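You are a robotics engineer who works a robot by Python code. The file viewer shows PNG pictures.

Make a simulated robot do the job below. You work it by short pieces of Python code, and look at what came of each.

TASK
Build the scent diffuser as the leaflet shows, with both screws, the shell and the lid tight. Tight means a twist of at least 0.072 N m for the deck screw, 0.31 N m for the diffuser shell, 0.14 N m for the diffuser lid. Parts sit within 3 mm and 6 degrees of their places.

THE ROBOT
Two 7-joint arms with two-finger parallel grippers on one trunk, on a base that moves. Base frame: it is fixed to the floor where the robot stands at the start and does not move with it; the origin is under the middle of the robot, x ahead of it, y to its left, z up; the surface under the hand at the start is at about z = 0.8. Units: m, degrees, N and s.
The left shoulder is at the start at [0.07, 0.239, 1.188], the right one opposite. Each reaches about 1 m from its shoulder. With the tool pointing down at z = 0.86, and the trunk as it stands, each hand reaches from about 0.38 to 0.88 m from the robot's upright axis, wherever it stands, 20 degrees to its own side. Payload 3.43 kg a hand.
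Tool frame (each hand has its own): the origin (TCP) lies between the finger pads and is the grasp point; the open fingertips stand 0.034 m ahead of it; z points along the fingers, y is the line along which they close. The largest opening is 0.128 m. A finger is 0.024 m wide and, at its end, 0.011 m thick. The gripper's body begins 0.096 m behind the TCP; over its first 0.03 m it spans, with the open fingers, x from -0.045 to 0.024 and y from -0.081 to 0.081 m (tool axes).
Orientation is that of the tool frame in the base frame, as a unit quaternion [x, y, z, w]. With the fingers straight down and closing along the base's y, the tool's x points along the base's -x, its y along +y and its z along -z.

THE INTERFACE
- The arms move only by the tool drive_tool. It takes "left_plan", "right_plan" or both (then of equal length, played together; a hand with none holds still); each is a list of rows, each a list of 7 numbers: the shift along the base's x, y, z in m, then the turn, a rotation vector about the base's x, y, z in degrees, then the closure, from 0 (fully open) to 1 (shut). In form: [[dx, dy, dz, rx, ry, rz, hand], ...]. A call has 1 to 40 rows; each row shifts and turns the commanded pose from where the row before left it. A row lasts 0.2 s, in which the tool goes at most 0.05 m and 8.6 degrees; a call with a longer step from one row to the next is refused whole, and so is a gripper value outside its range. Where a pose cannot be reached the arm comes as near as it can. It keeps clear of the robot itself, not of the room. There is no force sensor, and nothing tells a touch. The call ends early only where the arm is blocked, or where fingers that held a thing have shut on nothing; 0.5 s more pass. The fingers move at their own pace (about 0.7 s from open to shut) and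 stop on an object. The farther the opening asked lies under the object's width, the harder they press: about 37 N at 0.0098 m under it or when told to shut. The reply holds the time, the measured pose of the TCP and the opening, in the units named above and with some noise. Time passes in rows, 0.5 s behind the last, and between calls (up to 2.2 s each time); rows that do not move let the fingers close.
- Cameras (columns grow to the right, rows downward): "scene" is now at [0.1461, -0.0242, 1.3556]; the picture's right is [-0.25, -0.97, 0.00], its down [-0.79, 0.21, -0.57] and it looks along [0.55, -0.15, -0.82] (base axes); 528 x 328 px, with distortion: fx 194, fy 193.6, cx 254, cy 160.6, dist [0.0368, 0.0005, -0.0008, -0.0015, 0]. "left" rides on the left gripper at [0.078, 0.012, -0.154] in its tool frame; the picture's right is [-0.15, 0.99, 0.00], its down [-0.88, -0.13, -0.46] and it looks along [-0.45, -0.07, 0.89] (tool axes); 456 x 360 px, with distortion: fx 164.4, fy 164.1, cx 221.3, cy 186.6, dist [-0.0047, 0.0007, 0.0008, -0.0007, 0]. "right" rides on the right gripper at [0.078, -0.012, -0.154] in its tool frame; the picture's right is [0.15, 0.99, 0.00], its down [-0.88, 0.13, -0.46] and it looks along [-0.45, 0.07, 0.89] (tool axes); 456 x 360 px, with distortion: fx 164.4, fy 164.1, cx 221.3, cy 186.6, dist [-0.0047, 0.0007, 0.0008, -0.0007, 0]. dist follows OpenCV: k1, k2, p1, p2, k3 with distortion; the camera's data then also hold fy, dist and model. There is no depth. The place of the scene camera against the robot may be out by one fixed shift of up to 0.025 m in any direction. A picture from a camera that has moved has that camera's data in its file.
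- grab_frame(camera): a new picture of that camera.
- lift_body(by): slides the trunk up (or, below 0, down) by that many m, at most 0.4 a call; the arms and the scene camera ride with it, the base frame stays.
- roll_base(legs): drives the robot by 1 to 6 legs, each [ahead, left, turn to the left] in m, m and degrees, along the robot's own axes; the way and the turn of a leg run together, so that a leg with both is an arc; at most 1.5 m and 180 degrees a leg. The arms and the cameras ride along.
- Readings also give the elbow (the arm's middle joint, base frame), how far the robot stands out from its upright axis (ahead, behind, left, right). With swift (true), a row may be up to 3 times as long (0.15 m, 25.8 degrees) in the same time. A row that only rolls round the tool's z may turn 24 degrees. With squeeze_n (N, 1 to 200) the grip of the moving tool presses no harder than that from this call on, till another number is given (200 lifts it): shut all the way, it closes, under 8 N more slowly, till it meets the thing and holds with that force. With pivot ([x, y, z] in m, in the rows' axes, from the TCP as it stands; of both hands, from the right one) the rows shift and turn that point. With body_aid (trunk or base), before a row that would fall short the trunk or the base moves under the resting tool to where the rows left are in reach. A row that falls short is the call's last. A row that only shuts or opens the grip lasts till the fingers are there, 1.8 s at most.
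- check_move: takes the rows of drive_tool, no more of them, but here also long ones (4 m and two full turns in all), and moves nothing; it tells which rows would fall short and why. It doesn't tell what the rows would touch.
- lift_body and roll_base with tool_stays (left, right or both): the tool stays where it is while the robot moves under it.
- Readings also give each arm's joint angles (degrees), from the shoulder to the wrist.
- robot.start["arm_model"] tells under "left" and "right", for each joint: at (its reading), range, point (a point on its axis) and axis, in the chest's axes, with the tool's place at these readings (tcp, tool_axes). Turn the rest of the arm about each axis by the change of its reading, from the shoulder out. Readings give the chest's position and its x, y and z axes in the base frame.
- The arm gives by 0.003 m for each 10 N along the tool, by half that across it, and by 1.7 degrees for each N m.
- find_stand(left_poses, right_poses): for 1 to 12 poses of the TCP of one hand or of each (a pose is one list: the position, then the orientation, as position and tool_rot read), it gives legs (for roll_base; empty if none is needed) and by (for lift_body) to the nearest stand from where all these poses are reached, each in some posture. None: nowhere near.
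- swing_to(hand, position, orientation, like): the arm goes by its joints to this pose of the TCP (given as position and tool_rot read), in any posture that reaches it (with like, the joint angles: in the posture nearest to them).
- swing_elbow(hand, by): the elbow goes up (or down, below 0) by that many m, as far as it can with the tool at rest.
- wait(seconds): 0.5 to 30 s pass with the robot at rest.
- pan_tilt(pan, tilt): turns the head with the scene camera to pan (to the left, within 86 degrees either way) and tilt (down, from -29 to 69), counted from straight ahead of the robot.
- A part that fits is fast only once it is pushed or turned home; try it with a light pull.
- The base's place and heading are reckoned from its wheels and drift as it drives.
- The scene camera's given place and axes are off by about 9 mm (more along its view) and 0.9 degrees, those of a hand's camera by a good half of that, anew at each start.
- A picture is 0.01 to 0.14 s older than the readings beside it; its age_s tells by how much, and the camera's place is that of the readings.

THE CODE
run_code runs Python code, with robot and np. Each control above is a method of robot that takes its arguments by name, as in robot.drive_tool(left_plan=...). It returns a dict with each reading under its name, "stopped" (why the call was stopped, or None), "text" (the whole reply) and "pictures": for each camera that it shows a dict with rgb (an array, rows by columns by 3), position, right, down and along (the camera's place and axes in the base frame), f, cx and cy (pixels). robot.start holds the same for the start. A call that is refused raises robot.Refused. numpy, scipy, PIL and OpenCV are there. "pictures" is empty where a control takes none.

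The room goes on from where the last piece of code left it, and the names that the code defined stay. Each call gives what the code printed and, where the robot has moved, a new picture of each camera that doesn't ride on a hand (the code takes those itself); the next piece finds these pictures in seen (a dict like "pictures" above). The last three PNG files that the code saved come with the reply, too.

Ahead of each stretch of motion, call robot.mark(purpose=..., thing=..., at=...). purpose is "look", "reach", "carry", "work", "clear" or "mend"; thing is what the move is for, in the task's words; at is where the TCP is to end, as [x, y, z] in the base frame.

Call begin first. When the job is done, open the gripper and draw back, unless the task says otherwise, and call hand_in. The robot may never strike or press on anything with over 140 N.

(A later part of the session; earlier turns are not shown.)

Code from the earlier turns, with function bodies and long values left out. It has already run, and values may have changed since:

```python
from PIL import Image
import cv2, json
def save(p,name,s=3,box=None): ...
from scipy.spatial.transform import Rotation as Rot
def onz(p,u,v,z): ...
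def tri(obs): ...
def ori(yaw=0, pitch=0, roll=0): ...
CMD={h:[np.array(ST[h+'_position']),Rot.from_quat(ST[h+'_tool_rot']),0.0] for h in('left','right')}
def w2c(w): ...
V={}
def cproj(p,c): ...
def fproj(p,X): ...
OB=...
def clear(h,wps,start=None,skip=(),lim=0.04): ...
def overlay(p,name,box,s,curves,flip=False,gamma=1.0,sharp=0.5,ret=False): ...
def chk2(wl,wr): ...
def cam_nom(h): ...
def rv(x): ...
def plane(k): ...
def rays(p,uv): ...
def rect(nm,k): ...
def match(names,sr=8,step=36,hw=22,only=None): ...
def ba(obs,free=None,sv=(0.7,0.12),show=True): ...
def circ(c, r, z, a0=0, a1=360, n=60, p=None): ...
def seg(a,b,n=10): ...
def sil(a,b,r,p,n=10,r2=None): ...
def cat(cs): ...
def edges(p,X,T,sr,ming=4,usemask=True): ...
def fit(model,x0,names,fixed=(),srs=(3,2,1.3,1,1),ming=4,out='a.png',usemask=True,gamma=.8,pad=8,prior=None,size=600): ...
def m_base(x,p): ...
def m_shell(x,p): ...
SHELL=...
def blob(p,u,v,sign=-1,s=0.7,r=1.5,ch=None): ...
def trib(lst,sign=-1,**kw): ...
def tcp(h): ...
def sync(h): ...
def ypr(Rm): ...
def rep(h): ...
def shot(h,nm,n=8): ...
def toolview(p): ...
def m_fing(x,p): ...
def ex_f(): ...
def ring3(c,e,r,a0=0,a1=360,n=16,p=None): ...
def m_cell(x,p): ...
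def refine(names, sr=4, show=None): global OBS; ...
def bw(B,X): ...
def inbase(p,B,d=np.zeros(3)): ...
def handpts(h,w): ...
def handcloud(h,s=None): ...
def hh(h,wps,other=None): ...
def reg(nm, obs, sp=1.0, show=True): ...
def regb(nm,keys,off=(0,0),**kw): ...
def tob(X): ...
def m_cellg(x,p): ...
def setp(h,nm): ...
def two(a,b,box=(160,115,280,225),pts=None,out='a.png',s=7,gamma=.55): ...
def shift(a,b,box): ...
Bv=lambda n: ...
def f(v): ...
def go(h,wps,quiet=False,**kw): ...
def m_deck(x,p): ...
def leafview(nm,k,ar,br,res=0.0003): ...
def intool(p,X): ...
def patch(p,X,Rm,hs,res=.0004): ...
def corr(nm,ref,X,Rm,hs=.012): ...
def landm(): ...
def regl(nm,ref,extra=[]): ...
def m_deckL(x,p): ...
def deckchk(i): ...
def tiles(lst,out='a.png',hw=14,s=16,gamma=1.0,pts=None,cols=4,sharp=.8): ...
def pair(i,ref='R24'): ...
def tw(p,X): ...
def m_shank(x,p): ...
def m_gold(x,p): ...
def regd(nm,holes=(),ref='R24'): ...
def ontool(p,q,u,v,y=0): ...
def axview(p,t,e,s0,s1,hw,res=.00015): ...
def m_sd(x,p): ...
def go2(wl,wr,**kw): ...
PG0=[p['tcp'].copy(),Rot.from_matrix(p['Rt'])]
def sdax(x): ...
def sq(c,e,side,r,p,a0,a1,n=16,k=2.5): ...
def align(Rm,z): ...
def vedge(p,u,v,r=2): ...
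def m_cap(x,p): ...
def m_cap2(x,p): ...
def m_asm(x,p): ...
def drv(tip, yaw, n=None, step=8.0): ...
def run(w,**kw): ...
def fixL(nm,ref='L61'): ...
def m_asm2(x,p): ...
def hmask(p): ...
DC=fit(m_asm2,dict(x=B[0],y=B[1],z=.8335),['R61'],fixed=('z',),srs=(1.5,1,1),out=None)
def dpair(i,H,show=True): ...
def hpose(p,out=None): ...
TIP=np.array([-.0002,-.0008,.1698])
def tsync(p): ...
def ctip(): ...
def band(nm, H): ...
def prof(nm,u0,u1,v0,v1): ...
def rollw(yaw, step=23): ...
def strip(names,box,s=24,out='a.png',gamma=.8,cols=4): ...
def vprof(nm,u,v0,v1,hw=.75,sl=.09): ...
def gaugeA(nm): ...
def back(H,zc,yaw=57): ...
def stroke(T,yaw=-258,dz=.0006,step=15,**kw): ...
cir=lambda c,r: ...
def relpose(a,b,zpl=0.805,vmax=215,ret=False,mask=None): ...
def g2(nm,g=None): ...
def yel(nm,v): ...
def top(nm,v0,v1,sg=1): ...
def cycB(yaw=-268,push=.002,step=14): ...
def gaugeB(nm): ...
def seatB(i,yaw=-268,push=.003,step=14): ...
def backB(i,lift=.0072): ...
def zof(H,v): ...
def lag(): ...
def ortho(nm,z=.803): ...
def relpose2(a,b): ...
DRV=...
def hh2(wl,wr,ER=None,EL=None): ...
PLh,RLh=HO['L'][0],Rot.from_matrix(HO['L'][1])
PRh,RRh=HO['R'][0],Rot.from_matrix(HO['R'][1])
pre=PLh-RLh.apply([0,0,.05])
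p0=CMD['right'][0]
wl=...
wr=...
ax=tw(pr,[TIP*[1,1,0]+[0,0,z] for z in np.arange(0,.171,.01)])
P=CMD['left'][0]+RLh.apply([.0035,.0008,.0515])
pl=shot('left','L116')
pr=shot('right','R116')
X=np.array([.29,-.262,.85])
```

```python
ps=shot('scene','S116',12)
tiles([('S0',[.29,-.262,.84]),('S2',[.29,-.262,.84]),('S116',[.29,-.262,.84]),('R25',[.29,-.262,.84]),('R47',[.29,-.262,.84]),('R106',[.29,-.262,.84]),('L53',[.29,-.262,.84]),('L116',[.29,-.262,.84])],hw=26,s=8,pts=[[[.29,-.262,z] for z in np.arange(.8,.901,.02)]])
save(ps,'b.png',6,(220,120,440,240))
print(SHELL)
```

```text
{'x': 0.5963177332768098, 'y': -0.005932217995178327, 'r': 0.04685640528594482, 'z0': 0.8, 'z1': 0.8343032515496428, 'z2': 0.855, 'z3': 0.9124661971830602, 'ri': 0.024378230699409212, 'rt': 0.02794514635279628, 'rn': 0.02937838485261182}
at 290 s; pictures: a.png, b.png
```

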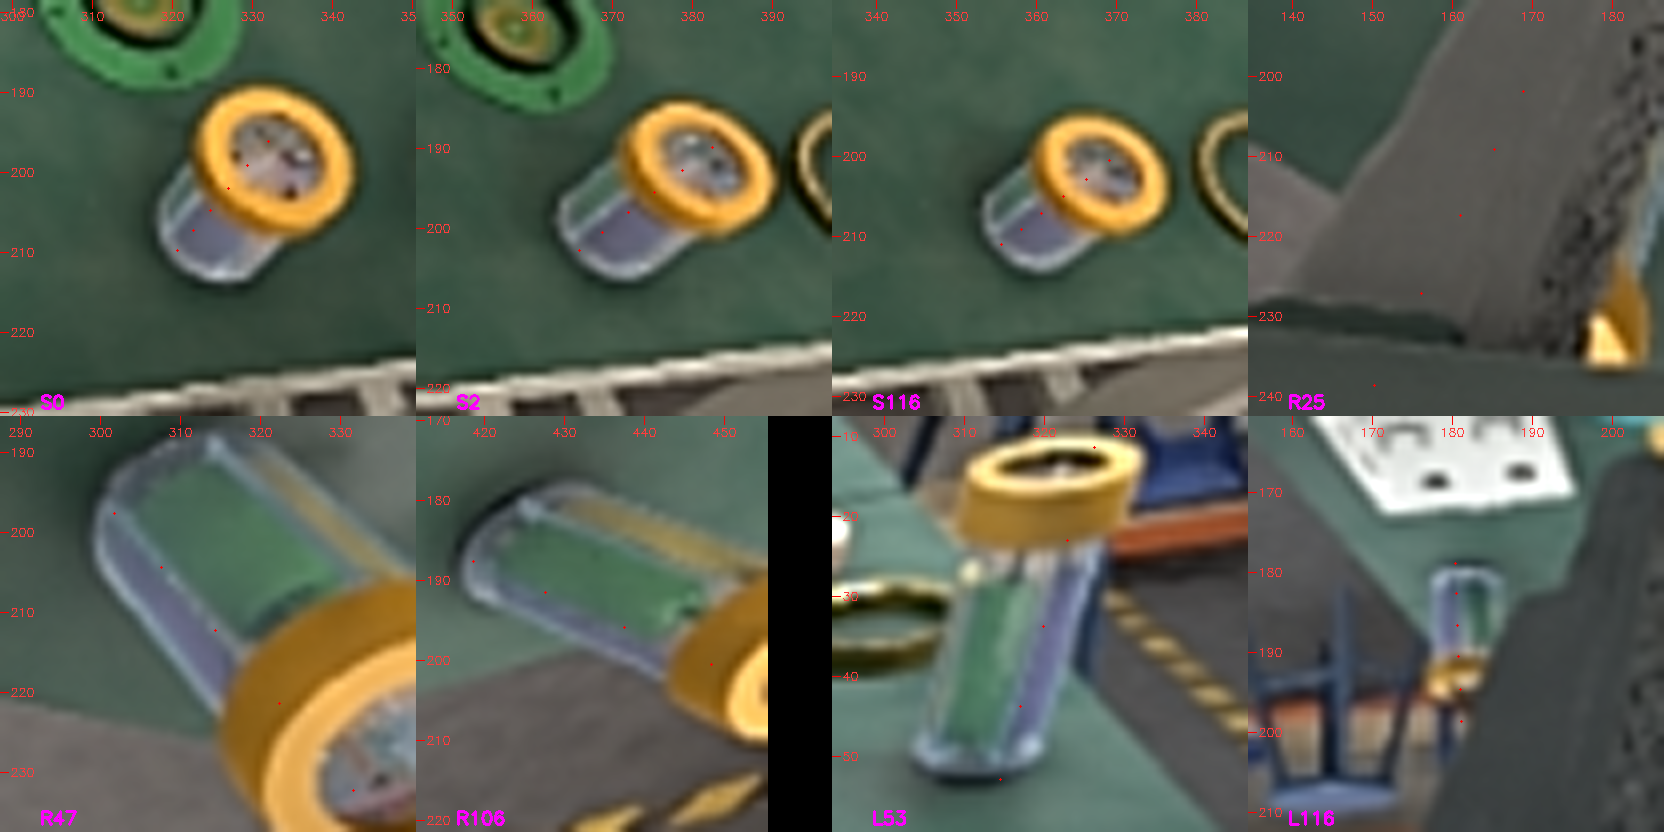

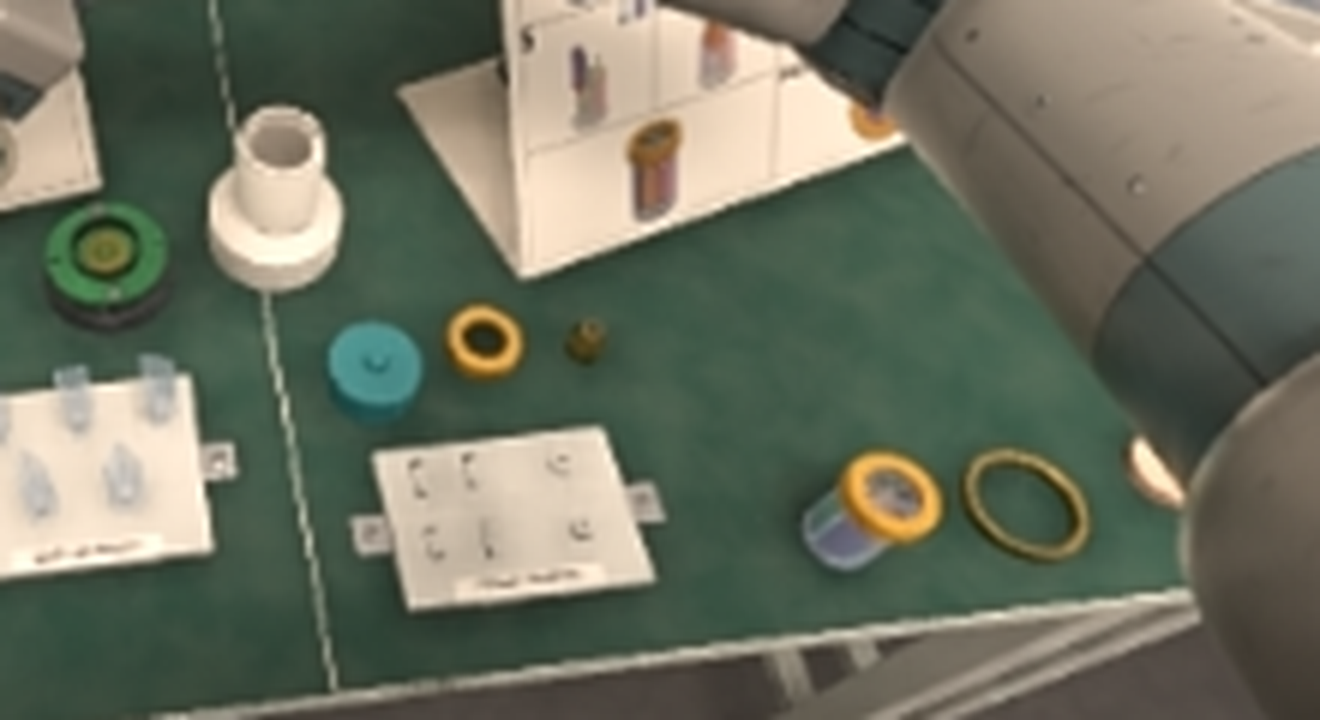

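```python
X,e=tri([(V['S0'],333,198.8),(V['S2'],380.5,192.3),(V['L53'],321.3,13)]);print(X,e)
def m_core(x,p):
    c=(x['x'],x['y'])
    return [circ(c,x['r'],x['z1'],100,260,20,p),circ(c,x['r'],x['z0'],-70,70,20,p),circ(c,x['rb'],x['zb'],-60,60,14,p)]+sil([*c,x['z0']+.002],[*c,x['z1']-.002],x['r'],p,4)
CORE=fit(m_core,dict(x=X[0],y=X[1],r=.0235,z1=X[2],z0=X[2]-.015,rb=.019,zb=.8003),['S0','S2','R47','R106','L53'],fixed=('zb',),size=400)
Xl=np.array([.76,.15,.98]);c=[]
for k,p in V.items():
    try:
        uv=fproj(p,Xl)[0];d=(Xl-p['position'])
        if d@p['along']>0 and 30<uv[0]<p['flt'].shape[1]-30 and 30<uv[1]<(210 if p['hand']!='scene' else 320): c.append((round(float(d@p['along']),2),k,uv.round().tolist()))
    except Exception as e: pass
print(sorted(c)[:30])
```

```text
[ 0.2921 -0.2746  0.8741] [np.float64(0.0015347640637428475), np.float64(0.0016399992642553956), np.float64(0.0022540749999219113)]
fit x=0.2928(0.1), y=-0.2757(0.2), r=0.0239(0.1), z1=0.8747(0.2), z0=0.8615(0.2), rb=0.0176(0.2) med res 0.19 n 251
[(0.14, 'R103', [287.0, 36.0]), (0.14, 'R112', [409.0, 35.0]), (0.14, 'R69', [410.0, 49.0]), (0.14, 'R95', [286.0, 38.0]), (0.15, 'R102', [321.0, 70.0]), (0.15, 'R106', [111.0, 72.0]), (0.17, 'R107', [94.0, 131.0]), (0.17, 'R111', [407.0, 124.0]), (0.18, 'L4', [47.0, 81.0]), (0.18, 'L5', [48.0, 80.0]), (0.18, 'L6', [47.0, 80.0]), (0.18, 'L7', [47.0, 80.0]), (0.18, 'R101', [342.0, 138.0]), (0.18, 'R108', [95.0, 152.0]), (0.18, 'R70', [32.0, 144.0]), (0.18, 'R72', [31.0, 143.0]), (0.18, 'R77', [30.0, 143.0]), (0.2, 'R109', [391.0, 165.0]), (0.2, 'R110', [383.0, 189.0]), (0.2, 'R87', [106.0, 185.0]), (0.2, 'R89', [105.0, 185.0]), (0.2, 'R91', [106.0, 184.0]), (0.2, 'R93', [105.0, 184.0]), (0.2, 'R93b', [107.0, 185.0]), (0.2, 'R96', [104.0, 185.0]), (0.21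, 'R100', [327.0, 196.0]), (0.21, 'R84', [382.0, 193.0]), (0.3, 'L1', [129.0, 177.0]), (0.31, 'L116', [341.0, 157.0]), (0.31, 'L56', [343.0, 155.0])]
at 290 s; pictures: a.png
```

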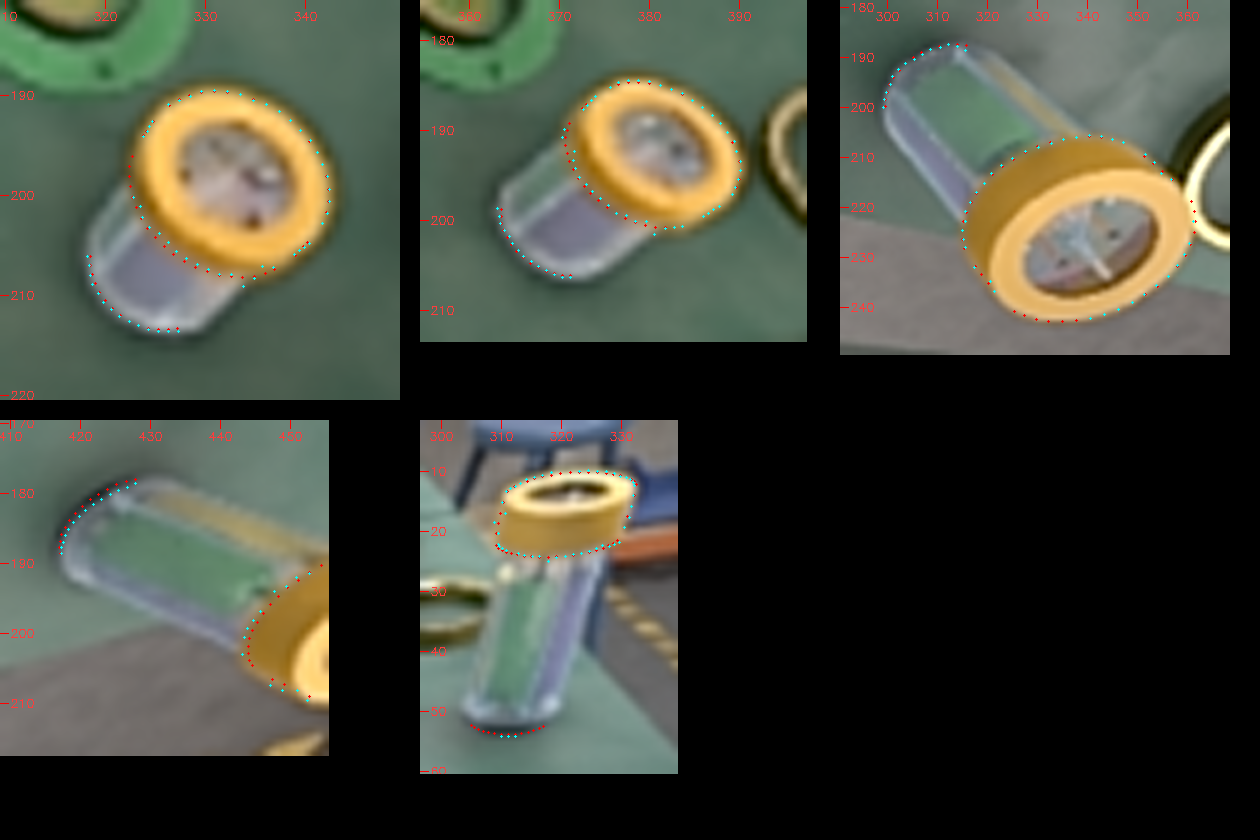

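```python
_,c0,M,hs=OB['leafL']
def leaf(nm,res=.0004,ur=(-1,1),vr=(-1,1)):
    p=V[nm];us=np.arange(hs[0]*ur[1],hs[0]*ur[0],-res);vs=np.arange(hs[1]*vr[1],hs[1]*vr[0],-res)
    P=c0+us[None,:,None]*M[:,0]+vs[:,None,None]*M[:,1];uv=fproj(p,P.reshape(-1,3)).astype(np.float32).reshape(len(vs),len(us),2)
    return np.clip(cv2.remap(p['flt'].astype(np.float32),uv[...,0],uv[...,1],cv2.INTER_LANCZOS4),0,255).astype(np.uint8)
Image.fromarray(np.hstack([leaf('R102',.00033,(-1,.2),(-1,.8)),leaf('R106',.00033,(-1,.2),(-1,.8))])).save('a.png')
Image.fromarray(np.hstack([leaf('L4',.00033,(-1,.2),(-1,.8)),leaf('R115',.00033,(-.2,1),(-1,.8))])).save('b.png')
```

```text
at 290 s; pictures: a.png, b.png
```

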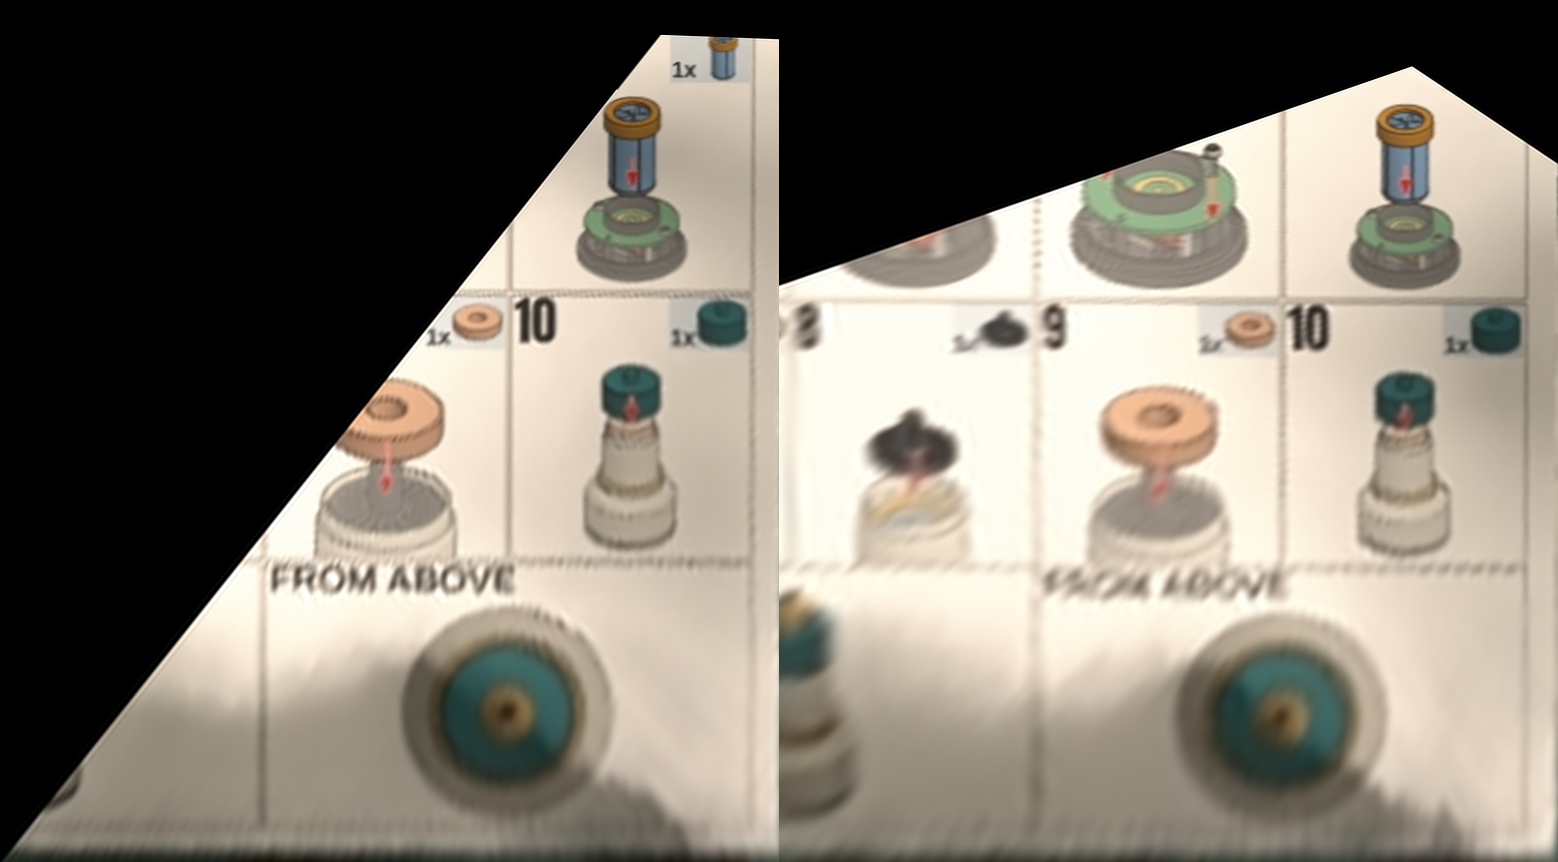

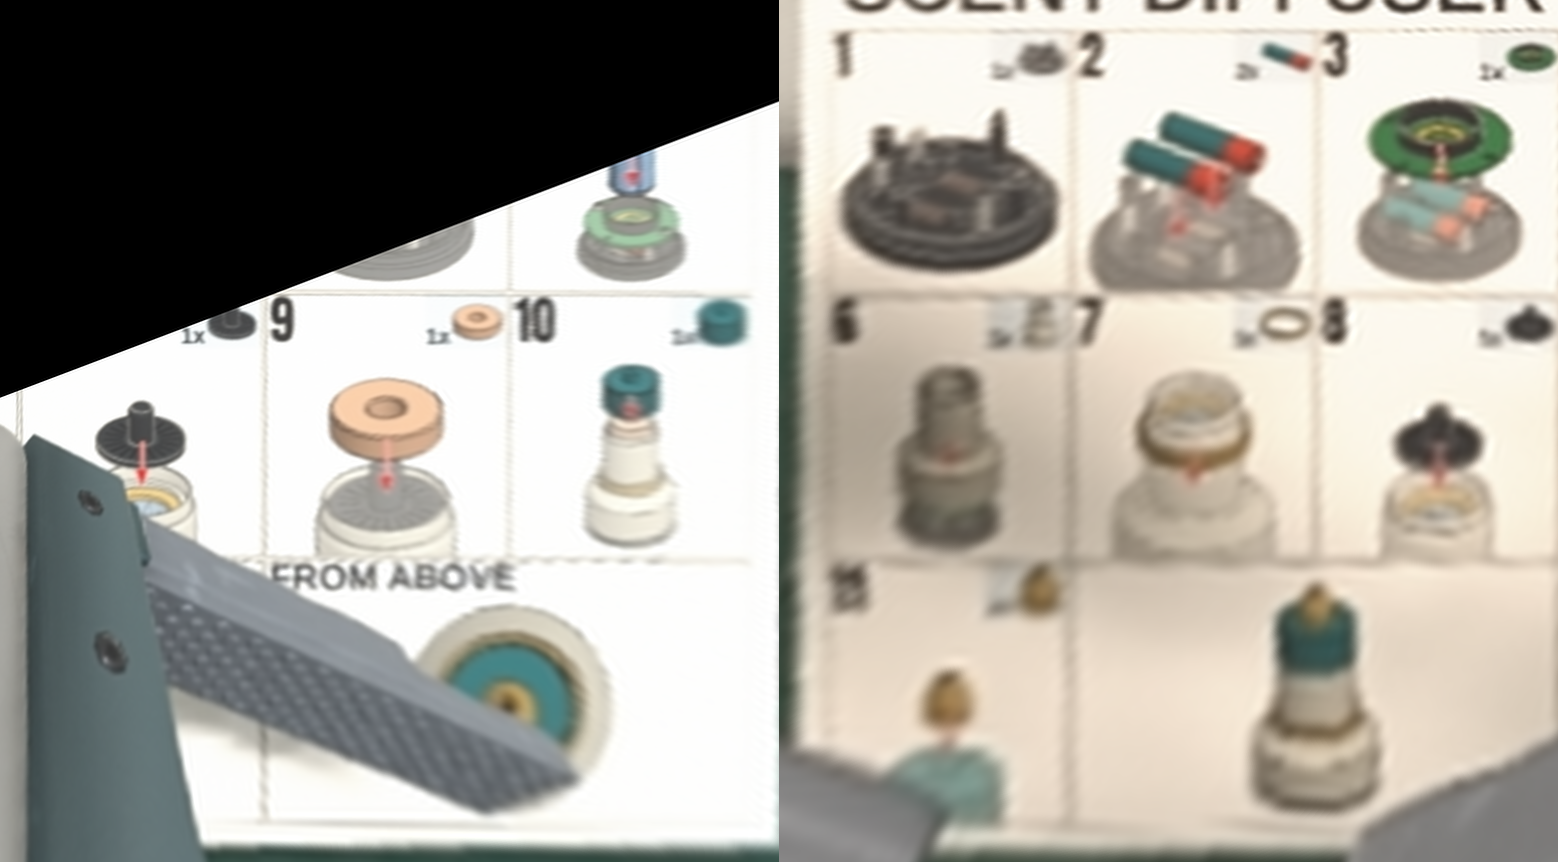

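```python
OB['core']=('c',[CORE['x'],CORE['y']],.024,.875)
PG,RG=PG0[0],ori(82.3,3)
pc=np.array([CORE['x'],CORE['y'],.886]);RC=ori(-105)
pb=CMD['right'][0]-RRh.apply([0,0,.07])
wr=[dict(c=w2c(.052),n=1),dict(n=1),dict(p=pb,n=3),dict(p=[.43,-.05,1.05],R=ori(-98,-20),c=w2c(.06),n=8),dict(p=pc+[.012,.03,.08],R=RC,c=w2c(.07),n=7),dict(p=pc+[0,0,.04],n=3)]
wl=[dict(n=4),dict(p=[.46,.35,1.05],R=ori(180,10)),dict(p=[.39,.39,1.01],R=ori(96,3)),dict(p=PG+[0,0,.12],R=RG),dict(p=PG+[0,0,.035],n=3)]
clear('left',wl);clear('right',wr);hh2(wl,wr);chk2(wl,wr)
```

```text
left 32 rows; near: {'fix': (0.033, 'finger', 31), 'table': (0.038, 'finger', 31)}
right 23 rows; near: {'core': (0.02, 'finger', 22)}
hand-hand [0.013 0.013 0.035 0.058 0.081 0.103 0.127 0.156 0.189 0.224 0.26  0.294
 0.307 0.319 0.331 0.345 0.369 0.392 0.411 0.433 0.445 0.455 0.458 0.45
 0.446 0.445 0.448 0.446 0.444 0.443 0.444 0.447]
32 every row is in reach
at 290 s; pictures: scene
```

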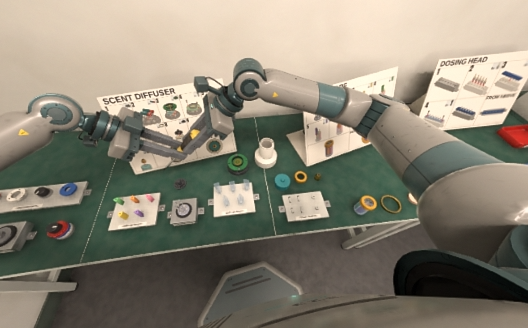

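```python
wl[0]=dict(n=5)
robot.mark(purpose='carry',thing='screwdriver',at=[float(x) for x in PG])
go2(wl,wr)
pl=shot('left','L117');pr=shot('right','R117')
Image.fromarray(np.hstack([overlay(p,None,(110,10,340,260),2,[],ret=True) for p in(V['L55'],pl,pr)])).save('b.png')
x=fit(m_core,CORE,['R117'],fixed=('zb','z0','z1'),size=500)
```

```text
left t 297.2 pos [0.3621 0.3983 0.8752] err mm [0.4 2.7 2.6] [ 0.7 -0.2  1.4] rot err [-0.13  0.22  0.25] w 0.0261 q [57.7, 48.3, -95.4, 135.0, -126.5, 87.9, -8.2] stopped None
right t 297.2 pos [ 0.2913 -0.2774  0.9264] err mm [-1.6 -1.7  0.4] [-0.8 -0.6  0.8] rot err [-0.32 -0.3   0.49] w 0.0686 q [41.0, 93.1, -78.3, 137.4, -118.2, 63.8, -24.3] stopped None
fit x=0.2926(0.1), y=-0.2751(0.1), r=0.0237(0.1), rb=0.0193(0.2) med res 0.1 n 66
at 297 s; pictures: scene, b.png, a.png
```

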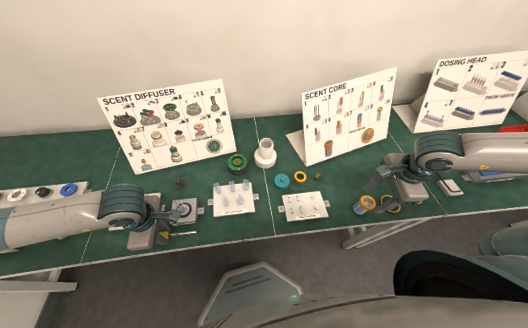

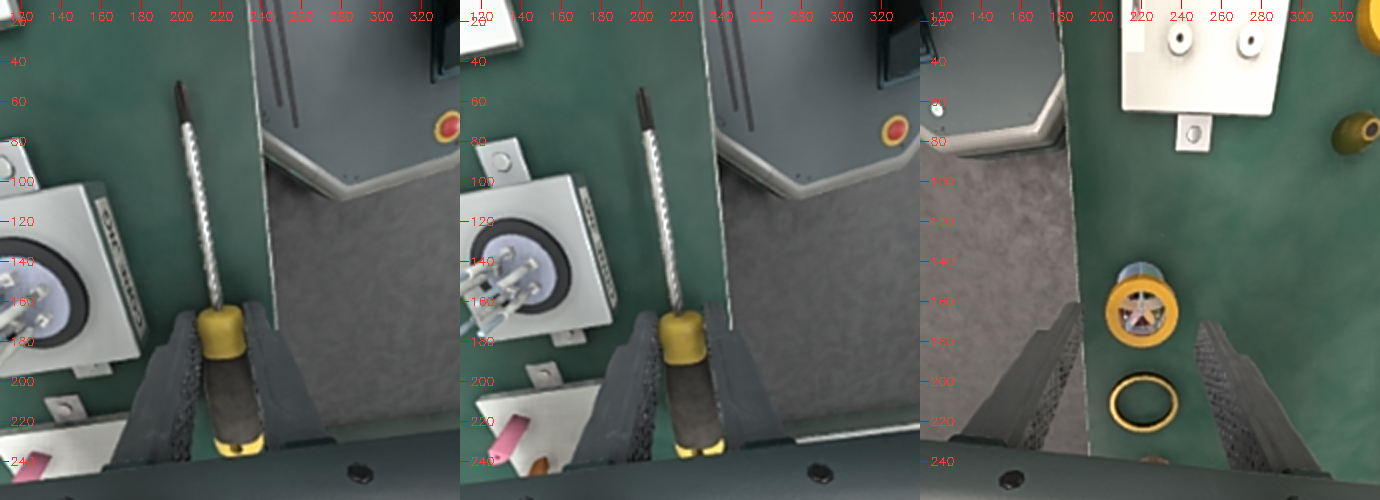

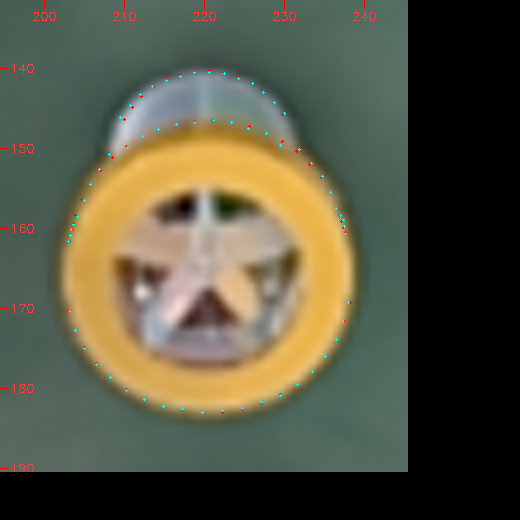

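```python
CORE.update(x=x['x'],y=x['y'],rb=x['rb'],r=x['r']);setp('right','R117');CMD['left'][0]=CMD['left'][0]+[.0005,.0015,.002]
pc=np.array([CORE['x'],CORE['y'],.886])
RCc=Rot.from_rotvec(np.radians([.25,.25,0]))*RC
wl=[dict(p=[.3608,.3953,.842],n=2),dict(p=[.3608,.3953,.8368],n=2),dict(n=1),dict(c=w2c(.04),n=1)]
wr=[dict(p=pc+[0,0,.012],R=RCc,c=w2c(.064),n=2),dict(p=pc,c=w2c(.058),n=2),dict(n=1),dict(c=1,n=1)]
go2(wl,wr,squeeze_n=25)
pl=shot('left','L118');pr=shot('right','R118')
Image.fromarray(np.hstack([overlay(p,None,(110,10,340,260),2,[],ret=True) for p in(V['L55'],pl,pr)])).save('b.png')
x=fit(m_core,CORE,['R118'],fixed=('zb','z0','z1','r','rb'),size=500);print(intool(pr,[[x['x'],x['y'],.8003],[x['x'],x['y'],CORE['z1']]]))
tiles([(n,[.562,.353,.81]) for n in('L3','L54','L55','L117','L118','R60','R76','R84')],hw=24,s=8,pts=[[[.562,.353,z] for z in(.8,.81,.82,.83)]],out='c.png',gamma=.7)
```

```text
left t 300.2 pos [0.3624 0.3961 0.8364] err mm [ 1.6  0.8 -0.4] [-0.6 -0.5 -1.5] rot err [-0.08  0.45 -0.34] w 0.0404 q [55.2, 47.2, -98.0, 130.9, -130.5, 84.4, -9.5] stopped None
right t 300.2 pos [ 0.2942 -0.2759  0.8854] err mm [ 1.6 -0.8 -0.6] [0.9 1.3 0. ] rot err [-0.08 -0.06  0.47] w 0.0464 q [38.2, 89.2, -80.4, 133.5, -122.3, 61.2, -22.9] stopped None
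fit x=0.2942(0.2), y=-0.2759(0.1) med res 0.09 n 40
[[-0.0002  0.0004  0.0851]
 [-0.0001  0.0001  0.0107]]
at 300 s; pictures: scene, b.png, a.png, c.png
```

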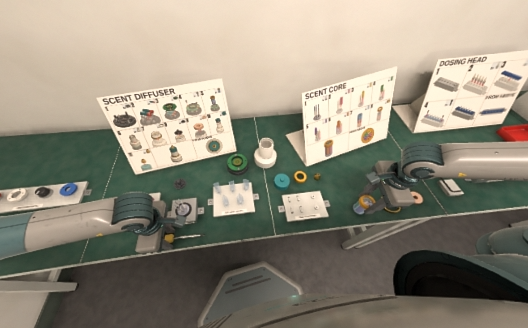

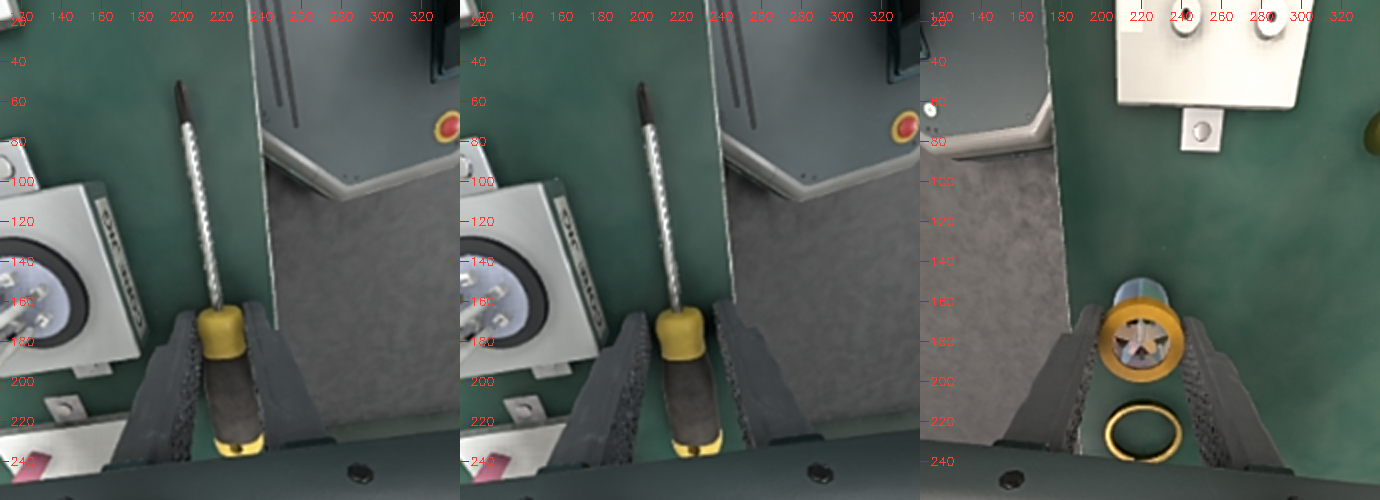

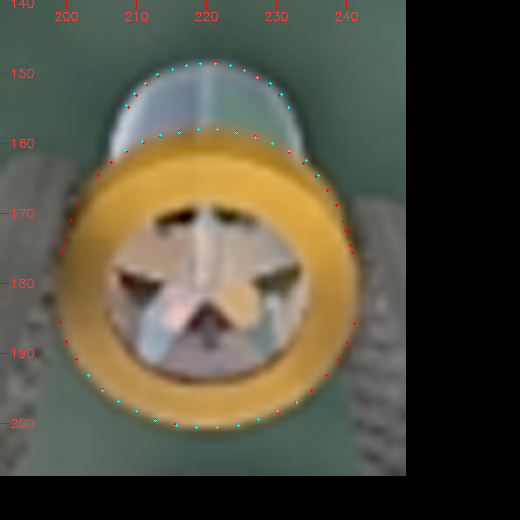

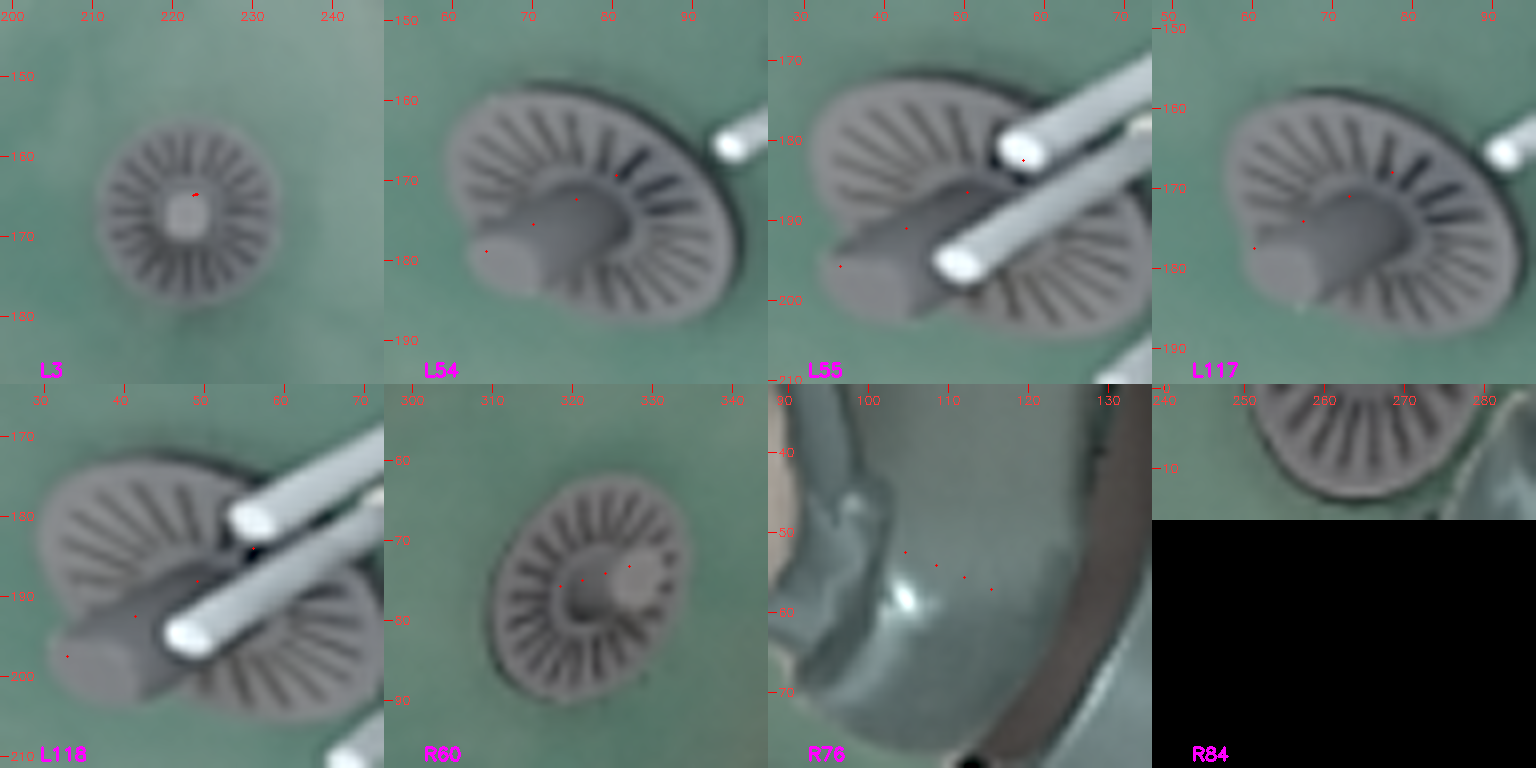

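```python
X,e=tri([(V['L3'],222,167.8),(V['L54'],66.5,180.3),(V['R60'],228.3,75.3)]);print(X,e)
def m_hold(x,p):
    c=(x['x'],x['y'])
    return [circ(c,x['r'],x['z0'],-140,140,40,p),circ(c,x['rs'],x['z1'],0,360,16,p)]
HOLDER=fit(m_hold,dict(x=X[0],y=X[1],r=.0235,z0=.804,z1=X[2],rs=.0055),['L3','L54','L117','R60'],size=400,srs=(2,1.3,1,1),ming=2)
def m_ring(x,p):
    c=(x['x'],x['y']);return [circ(c,x['r'],x['z1'],100,260,20,p),circ(c,x['ri'],x['z1'],-80,80,20,p),circ(c,x['r'],x['z1'],-80,80,20,p),circ(c,x['ri'],x['z1'],100,260,20,p)]
print(onz(V['R117'],222,210,.808),onz(V['S116'],391,204,.808))
tiles([(n,[.272,-.375,.805]) for n in('S0','S116','R117','R118','R47','L53')],hw=28,s=7,out='b.png',gamma=.7,cols=3)
```

```text
[0.5127 0.2995 0.8715] [np.float64(0.07708723417523665), np.float64(0.047099183008475785), np.float64(0.11461821659094706)]
fit x=0.5138(0.5), y=0.3015(0.5), r=0.0231(0.5), z0=0.8070(0.6), z1=0.8712(0.9), rs=0.0060(0.6) med res 0.08 n 63
[ 0.2831 -0.3912  0.808 ] [ 0.2809 -0.3962  0.808 ]
at 300 s; pictures: a.png, b.png
```

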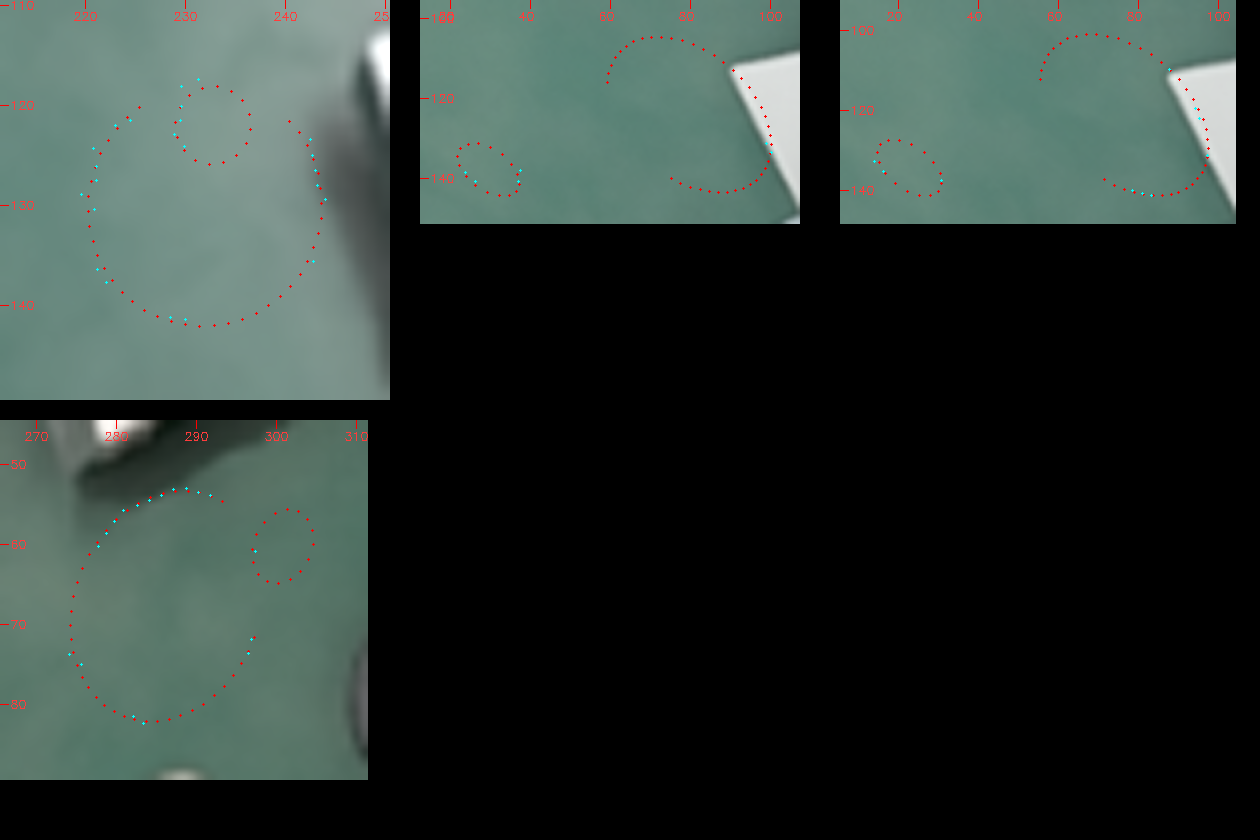

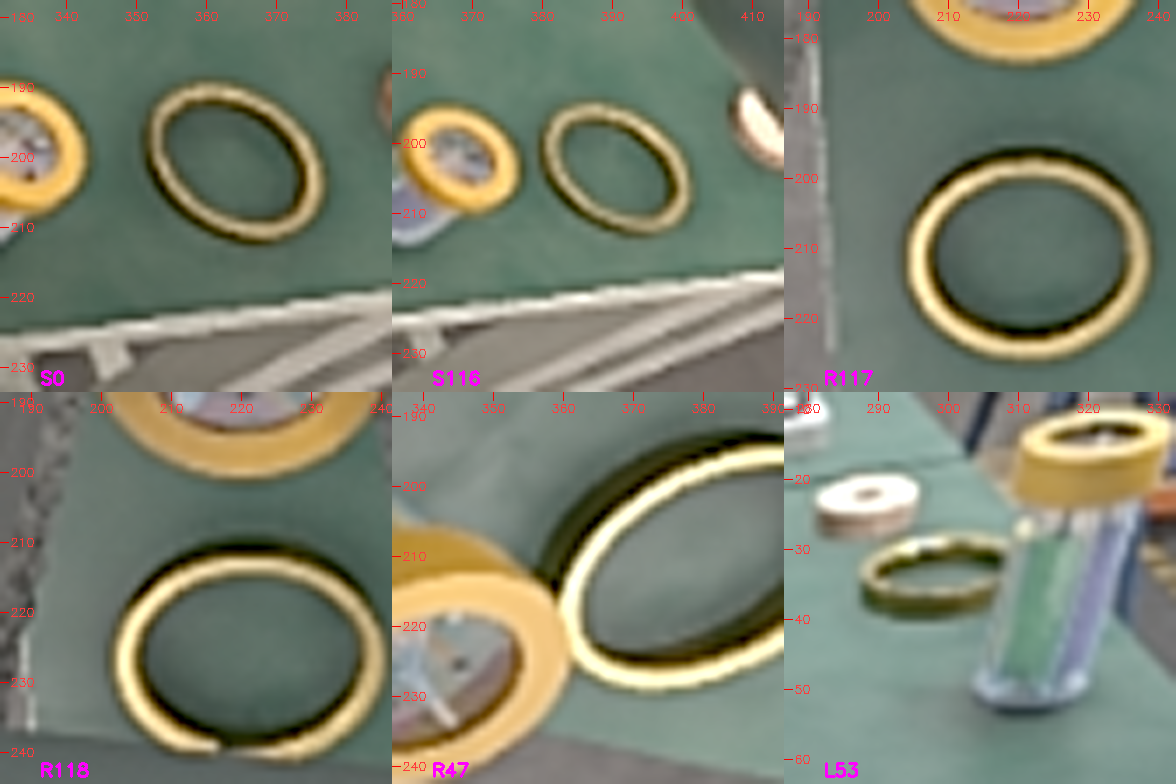

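```python
X,e=tri([(V['L3'],222,167.8),(V['L54'],66.5,180.3),(V['R60'],328.3,75.3)]);print(X,e)
HOLDER=fit(m_hold,dict(x=X[0],y=X[1],r=.0235,z0=.804,z1=X[2],rs=.0055),['L3','L54','L117','R60'],size=400,srs=(2,1.3,1,1),ming=2)
def m_ring(x,p):
    c=(x['x'],x['y']);return [circ(c,x['r'],x['z1'],0,360,48,p),circ(c,x['ri'],x['z1'],0,360,48,p),circ(c,x['r'],x['z0'],-50,50,14,p)]
RING=fit(m_ring,dict(x=.2825,y=-.392,r=.035,ri=.030,z1=.808,z0=.8003),['S0','R117','R47'],fixed=('z0',),size=400,srs=(2,1.3,1,1),out='b.png',usemask=False)
```

```text
[0.5667 0.3568 0.8247] [np.float64(0.0007088958912576927), np.float64(0.00017923435993814262), np.float64(0.0005797862061179744)]
fit x=0.5665(0.2), y=0.3571(0.1), r=0.0236(0.1), z0=0.8049(0.2), z1=0.8246(0.3), rs=0.0059(0.2) med res 0.19 n 164
fit x=0.2831(0.1), y=-0.3925(0.2), r=0.0311(0.1), ri=0.0312(0.1), z1=0.8097(0.2) med res 0.2 n 282
at 300 s; pictures: a.png, b.png
```

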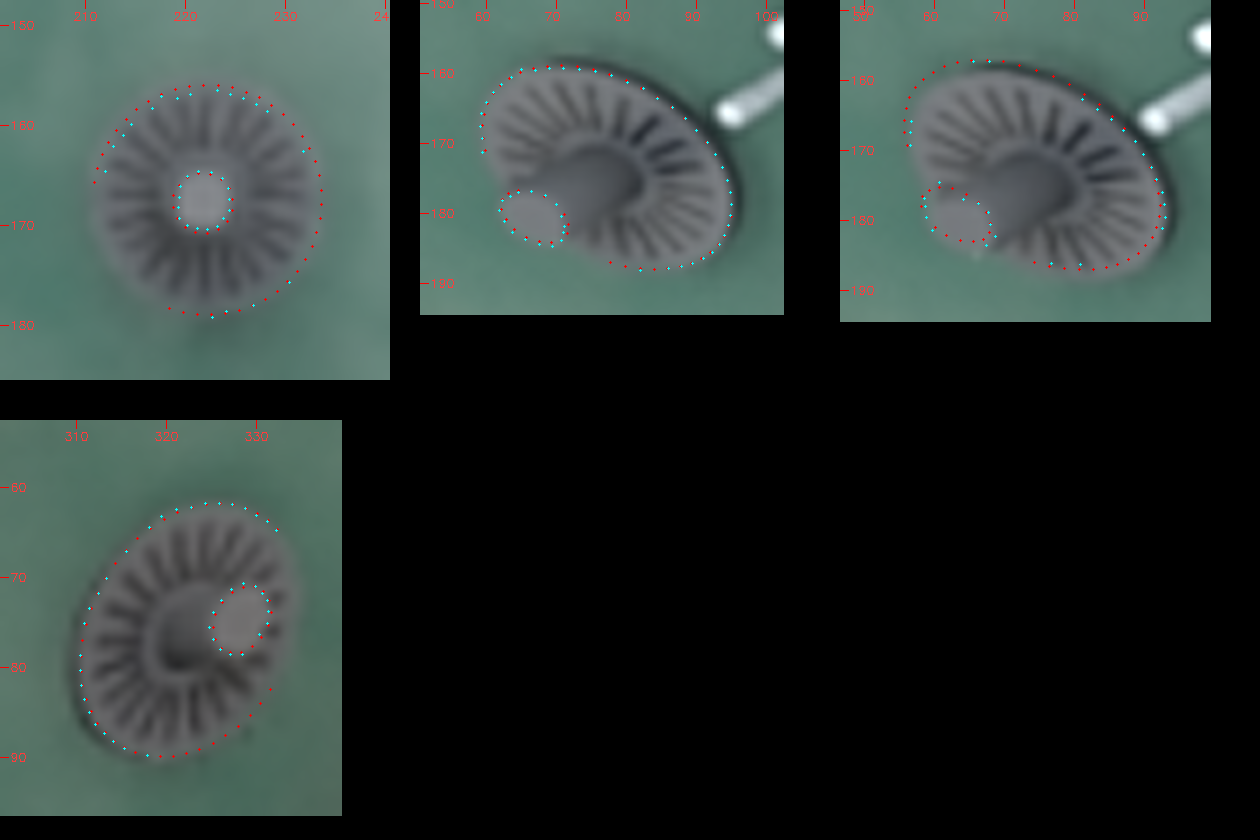

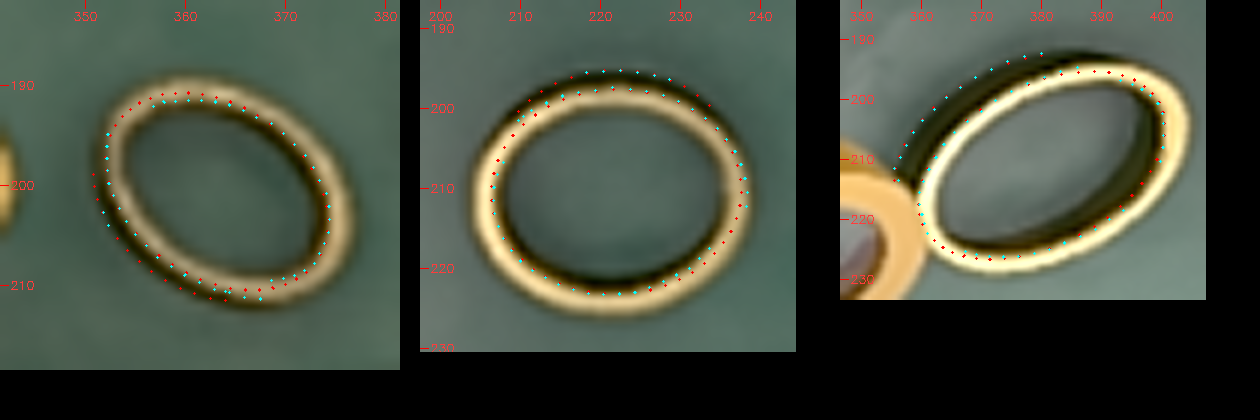

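```python
def vis(h,p,Rm,X):
    t,Rc=cam_nom(h);ref=V['L118' if h=='left' else 'R118'];return cproj(ref,(Rm.inv().apply(np.atleast_2d(X)-p)-t)@Rc).round()
ph=np.array([HOLDER['x'],HOLDER['y'],.8425])
for yaw in(60,40,30,20,10,0,-20,-45):
    for dz in(0,.04): print(yaw,dz,vis('left',ph+[0,0,dz],ori(yaw),[[.591,.117,.80],[.591,.117,.84],[.591,.117,.92]]).tolist())
```

```text
60 0 [[12.0, -27.0], [-66.0, -76.0], [-4032.0, -2782.0]]
60 0.04 [[57.0, 1.0], [12.0, -27.0], [-262.0, -202.0]]
40 0 [[3.0, 74.0], [-59.0, 66.0], [-489.0, 1.0]]
40 0.04 [[42.0, 79.0], [3.0, 74.0], [-170.0, 51.0]]
30 0 [[11.0, 117.0], [-41.0, 120.0], [-311.0, 136.0]]
30 0.04 [[45.0, 114.0], [11.0, 117.0], [-127.0, 126.0]]
20 0 [[24.0, 154.0], [-19.0, 165.0], [-207.0, 212.0]]
20 0.04 [[54.0, 146.0], [24.0, 154.0], [-85.0, 182.0]]
10 0 [[41.0, 184.0], [6.0, 200.0], [-132.0, 263.0]]
10 0.04 [[66.0, 173.0], [41.0, 184.0], [-46.0, 224.0]]
0 0 [[60.0, 210.0], [31.0, 229.0], [-72.0, 298.0]]
0 0.04 [[81.0, 196.0], [60.0, 210.0], [-9.0, 256.0]]
-20 0 [[101.0, 248.0], [83.0, 270.0], [24.0, 342.0]]
-20 0.04 [[115.0, 231.0], [101.0, 248.0], [58.0, 299.0]]
-45 0 [[155.0, 276.0], [146.0, 299.0], [119.0, 369.0]]
-45 0.04 [[162.0, 258.0], [155.0, 276.0], [135.0, 329.0]]
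at 300 s; pictures: none, as the robot has not moved
```

```python
OB['holder']=('c',[HOLDER['x'],HOLDER['y']],.024,.825);OB.pop('core',None)
AX=np.array([DC['x'],DC['y']])
setp('right','R118');p0=CMD['right'][0];pL=CMD['left'][0]
RA=ori(-100)
wr=[dict(p=p0+[.003,.004,.03],n=2),dict(p=[.36,-.19,.97],n=3),dict(p=[.52,.04,.995],R=RA,n=7),dict(p=[*(AX-[.008,.008]),.97],n=3),dict(p=[*AX,.934],n=3)]
wl=[dict(p=pL+[0,0,.04],n=2),dict(p=[.385,.40,.965],R=ori(70),n=3),dict(p=[.52,.375,.965],R=ori(35),n=5),dict(p=ph+[0,0,.04],R=ori(15),c=w2c(.035),n=4)]
clear('left',wl);clear('right',wr);hh2(wl,wr);chk2(wl,wr)
```

```text
left 14 rows; near: {'frame': (0.022, 'finger', 6), 'fix': (0.013, 'finger', 0), 'wicks': (0.031, 'finger', 12), 'table': (0.012, 'finger', 0), 'holder': (0.024, 'finger', 13)}
right 18 rows; near: {}
hand-hand [0.444 0.442 0.417 0.394 0.373 0.341 0.31  0.281 0.254 0.223 0.188 0.16
 0.132 0.104 0.081 0.078 0.075 0.073]
18 every row is in reach
at 300 s; pictures: scene
```

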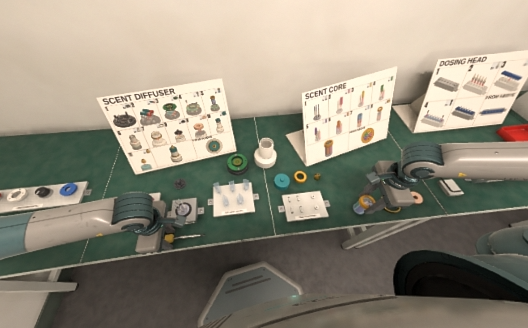

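```python
wl[1]['p']=[.38,.40,.975];wl[2]['p']=[.52,.378,.972]
robot.mark(purpose='carry',thing='scent core',at=[*map(float,AX),.9185])
go2(wl,wr)
pl=shot('left','L119');pr=shot('right','R119')
save(pl,'b.png',2);save(pr,'c.png',6,(160,100,280,215));print(shift('R118','R119',(200,152,240,200)))
```

```text
left t 305.0 pos [0.5665 0.3555 0.8837] err mm [-0.  -1.5  1.2] [-1.5 -1.  -0.4] rot err [-0.21  0.23 -0.22] w 0.0342 q [70.6, 36.1, -95.0, 101.6, -108.9, 77.4, -97.1] stopped None
right t 305.0 pos [0.59   0.1181 0.9329] err mm [-1.3  0.6 -1.1] [-1.2  2.3  0.7] rot err [-0.04 -0.28  0.61] w 0.0464 q [64.9, 22.0, -77.8, 95.9, -113.4, 94.1, -10.1] stopped None
(array([ 0.17, -0.14]), 0.776)
at 305 s; pictures: scene, b.png, c.png
```

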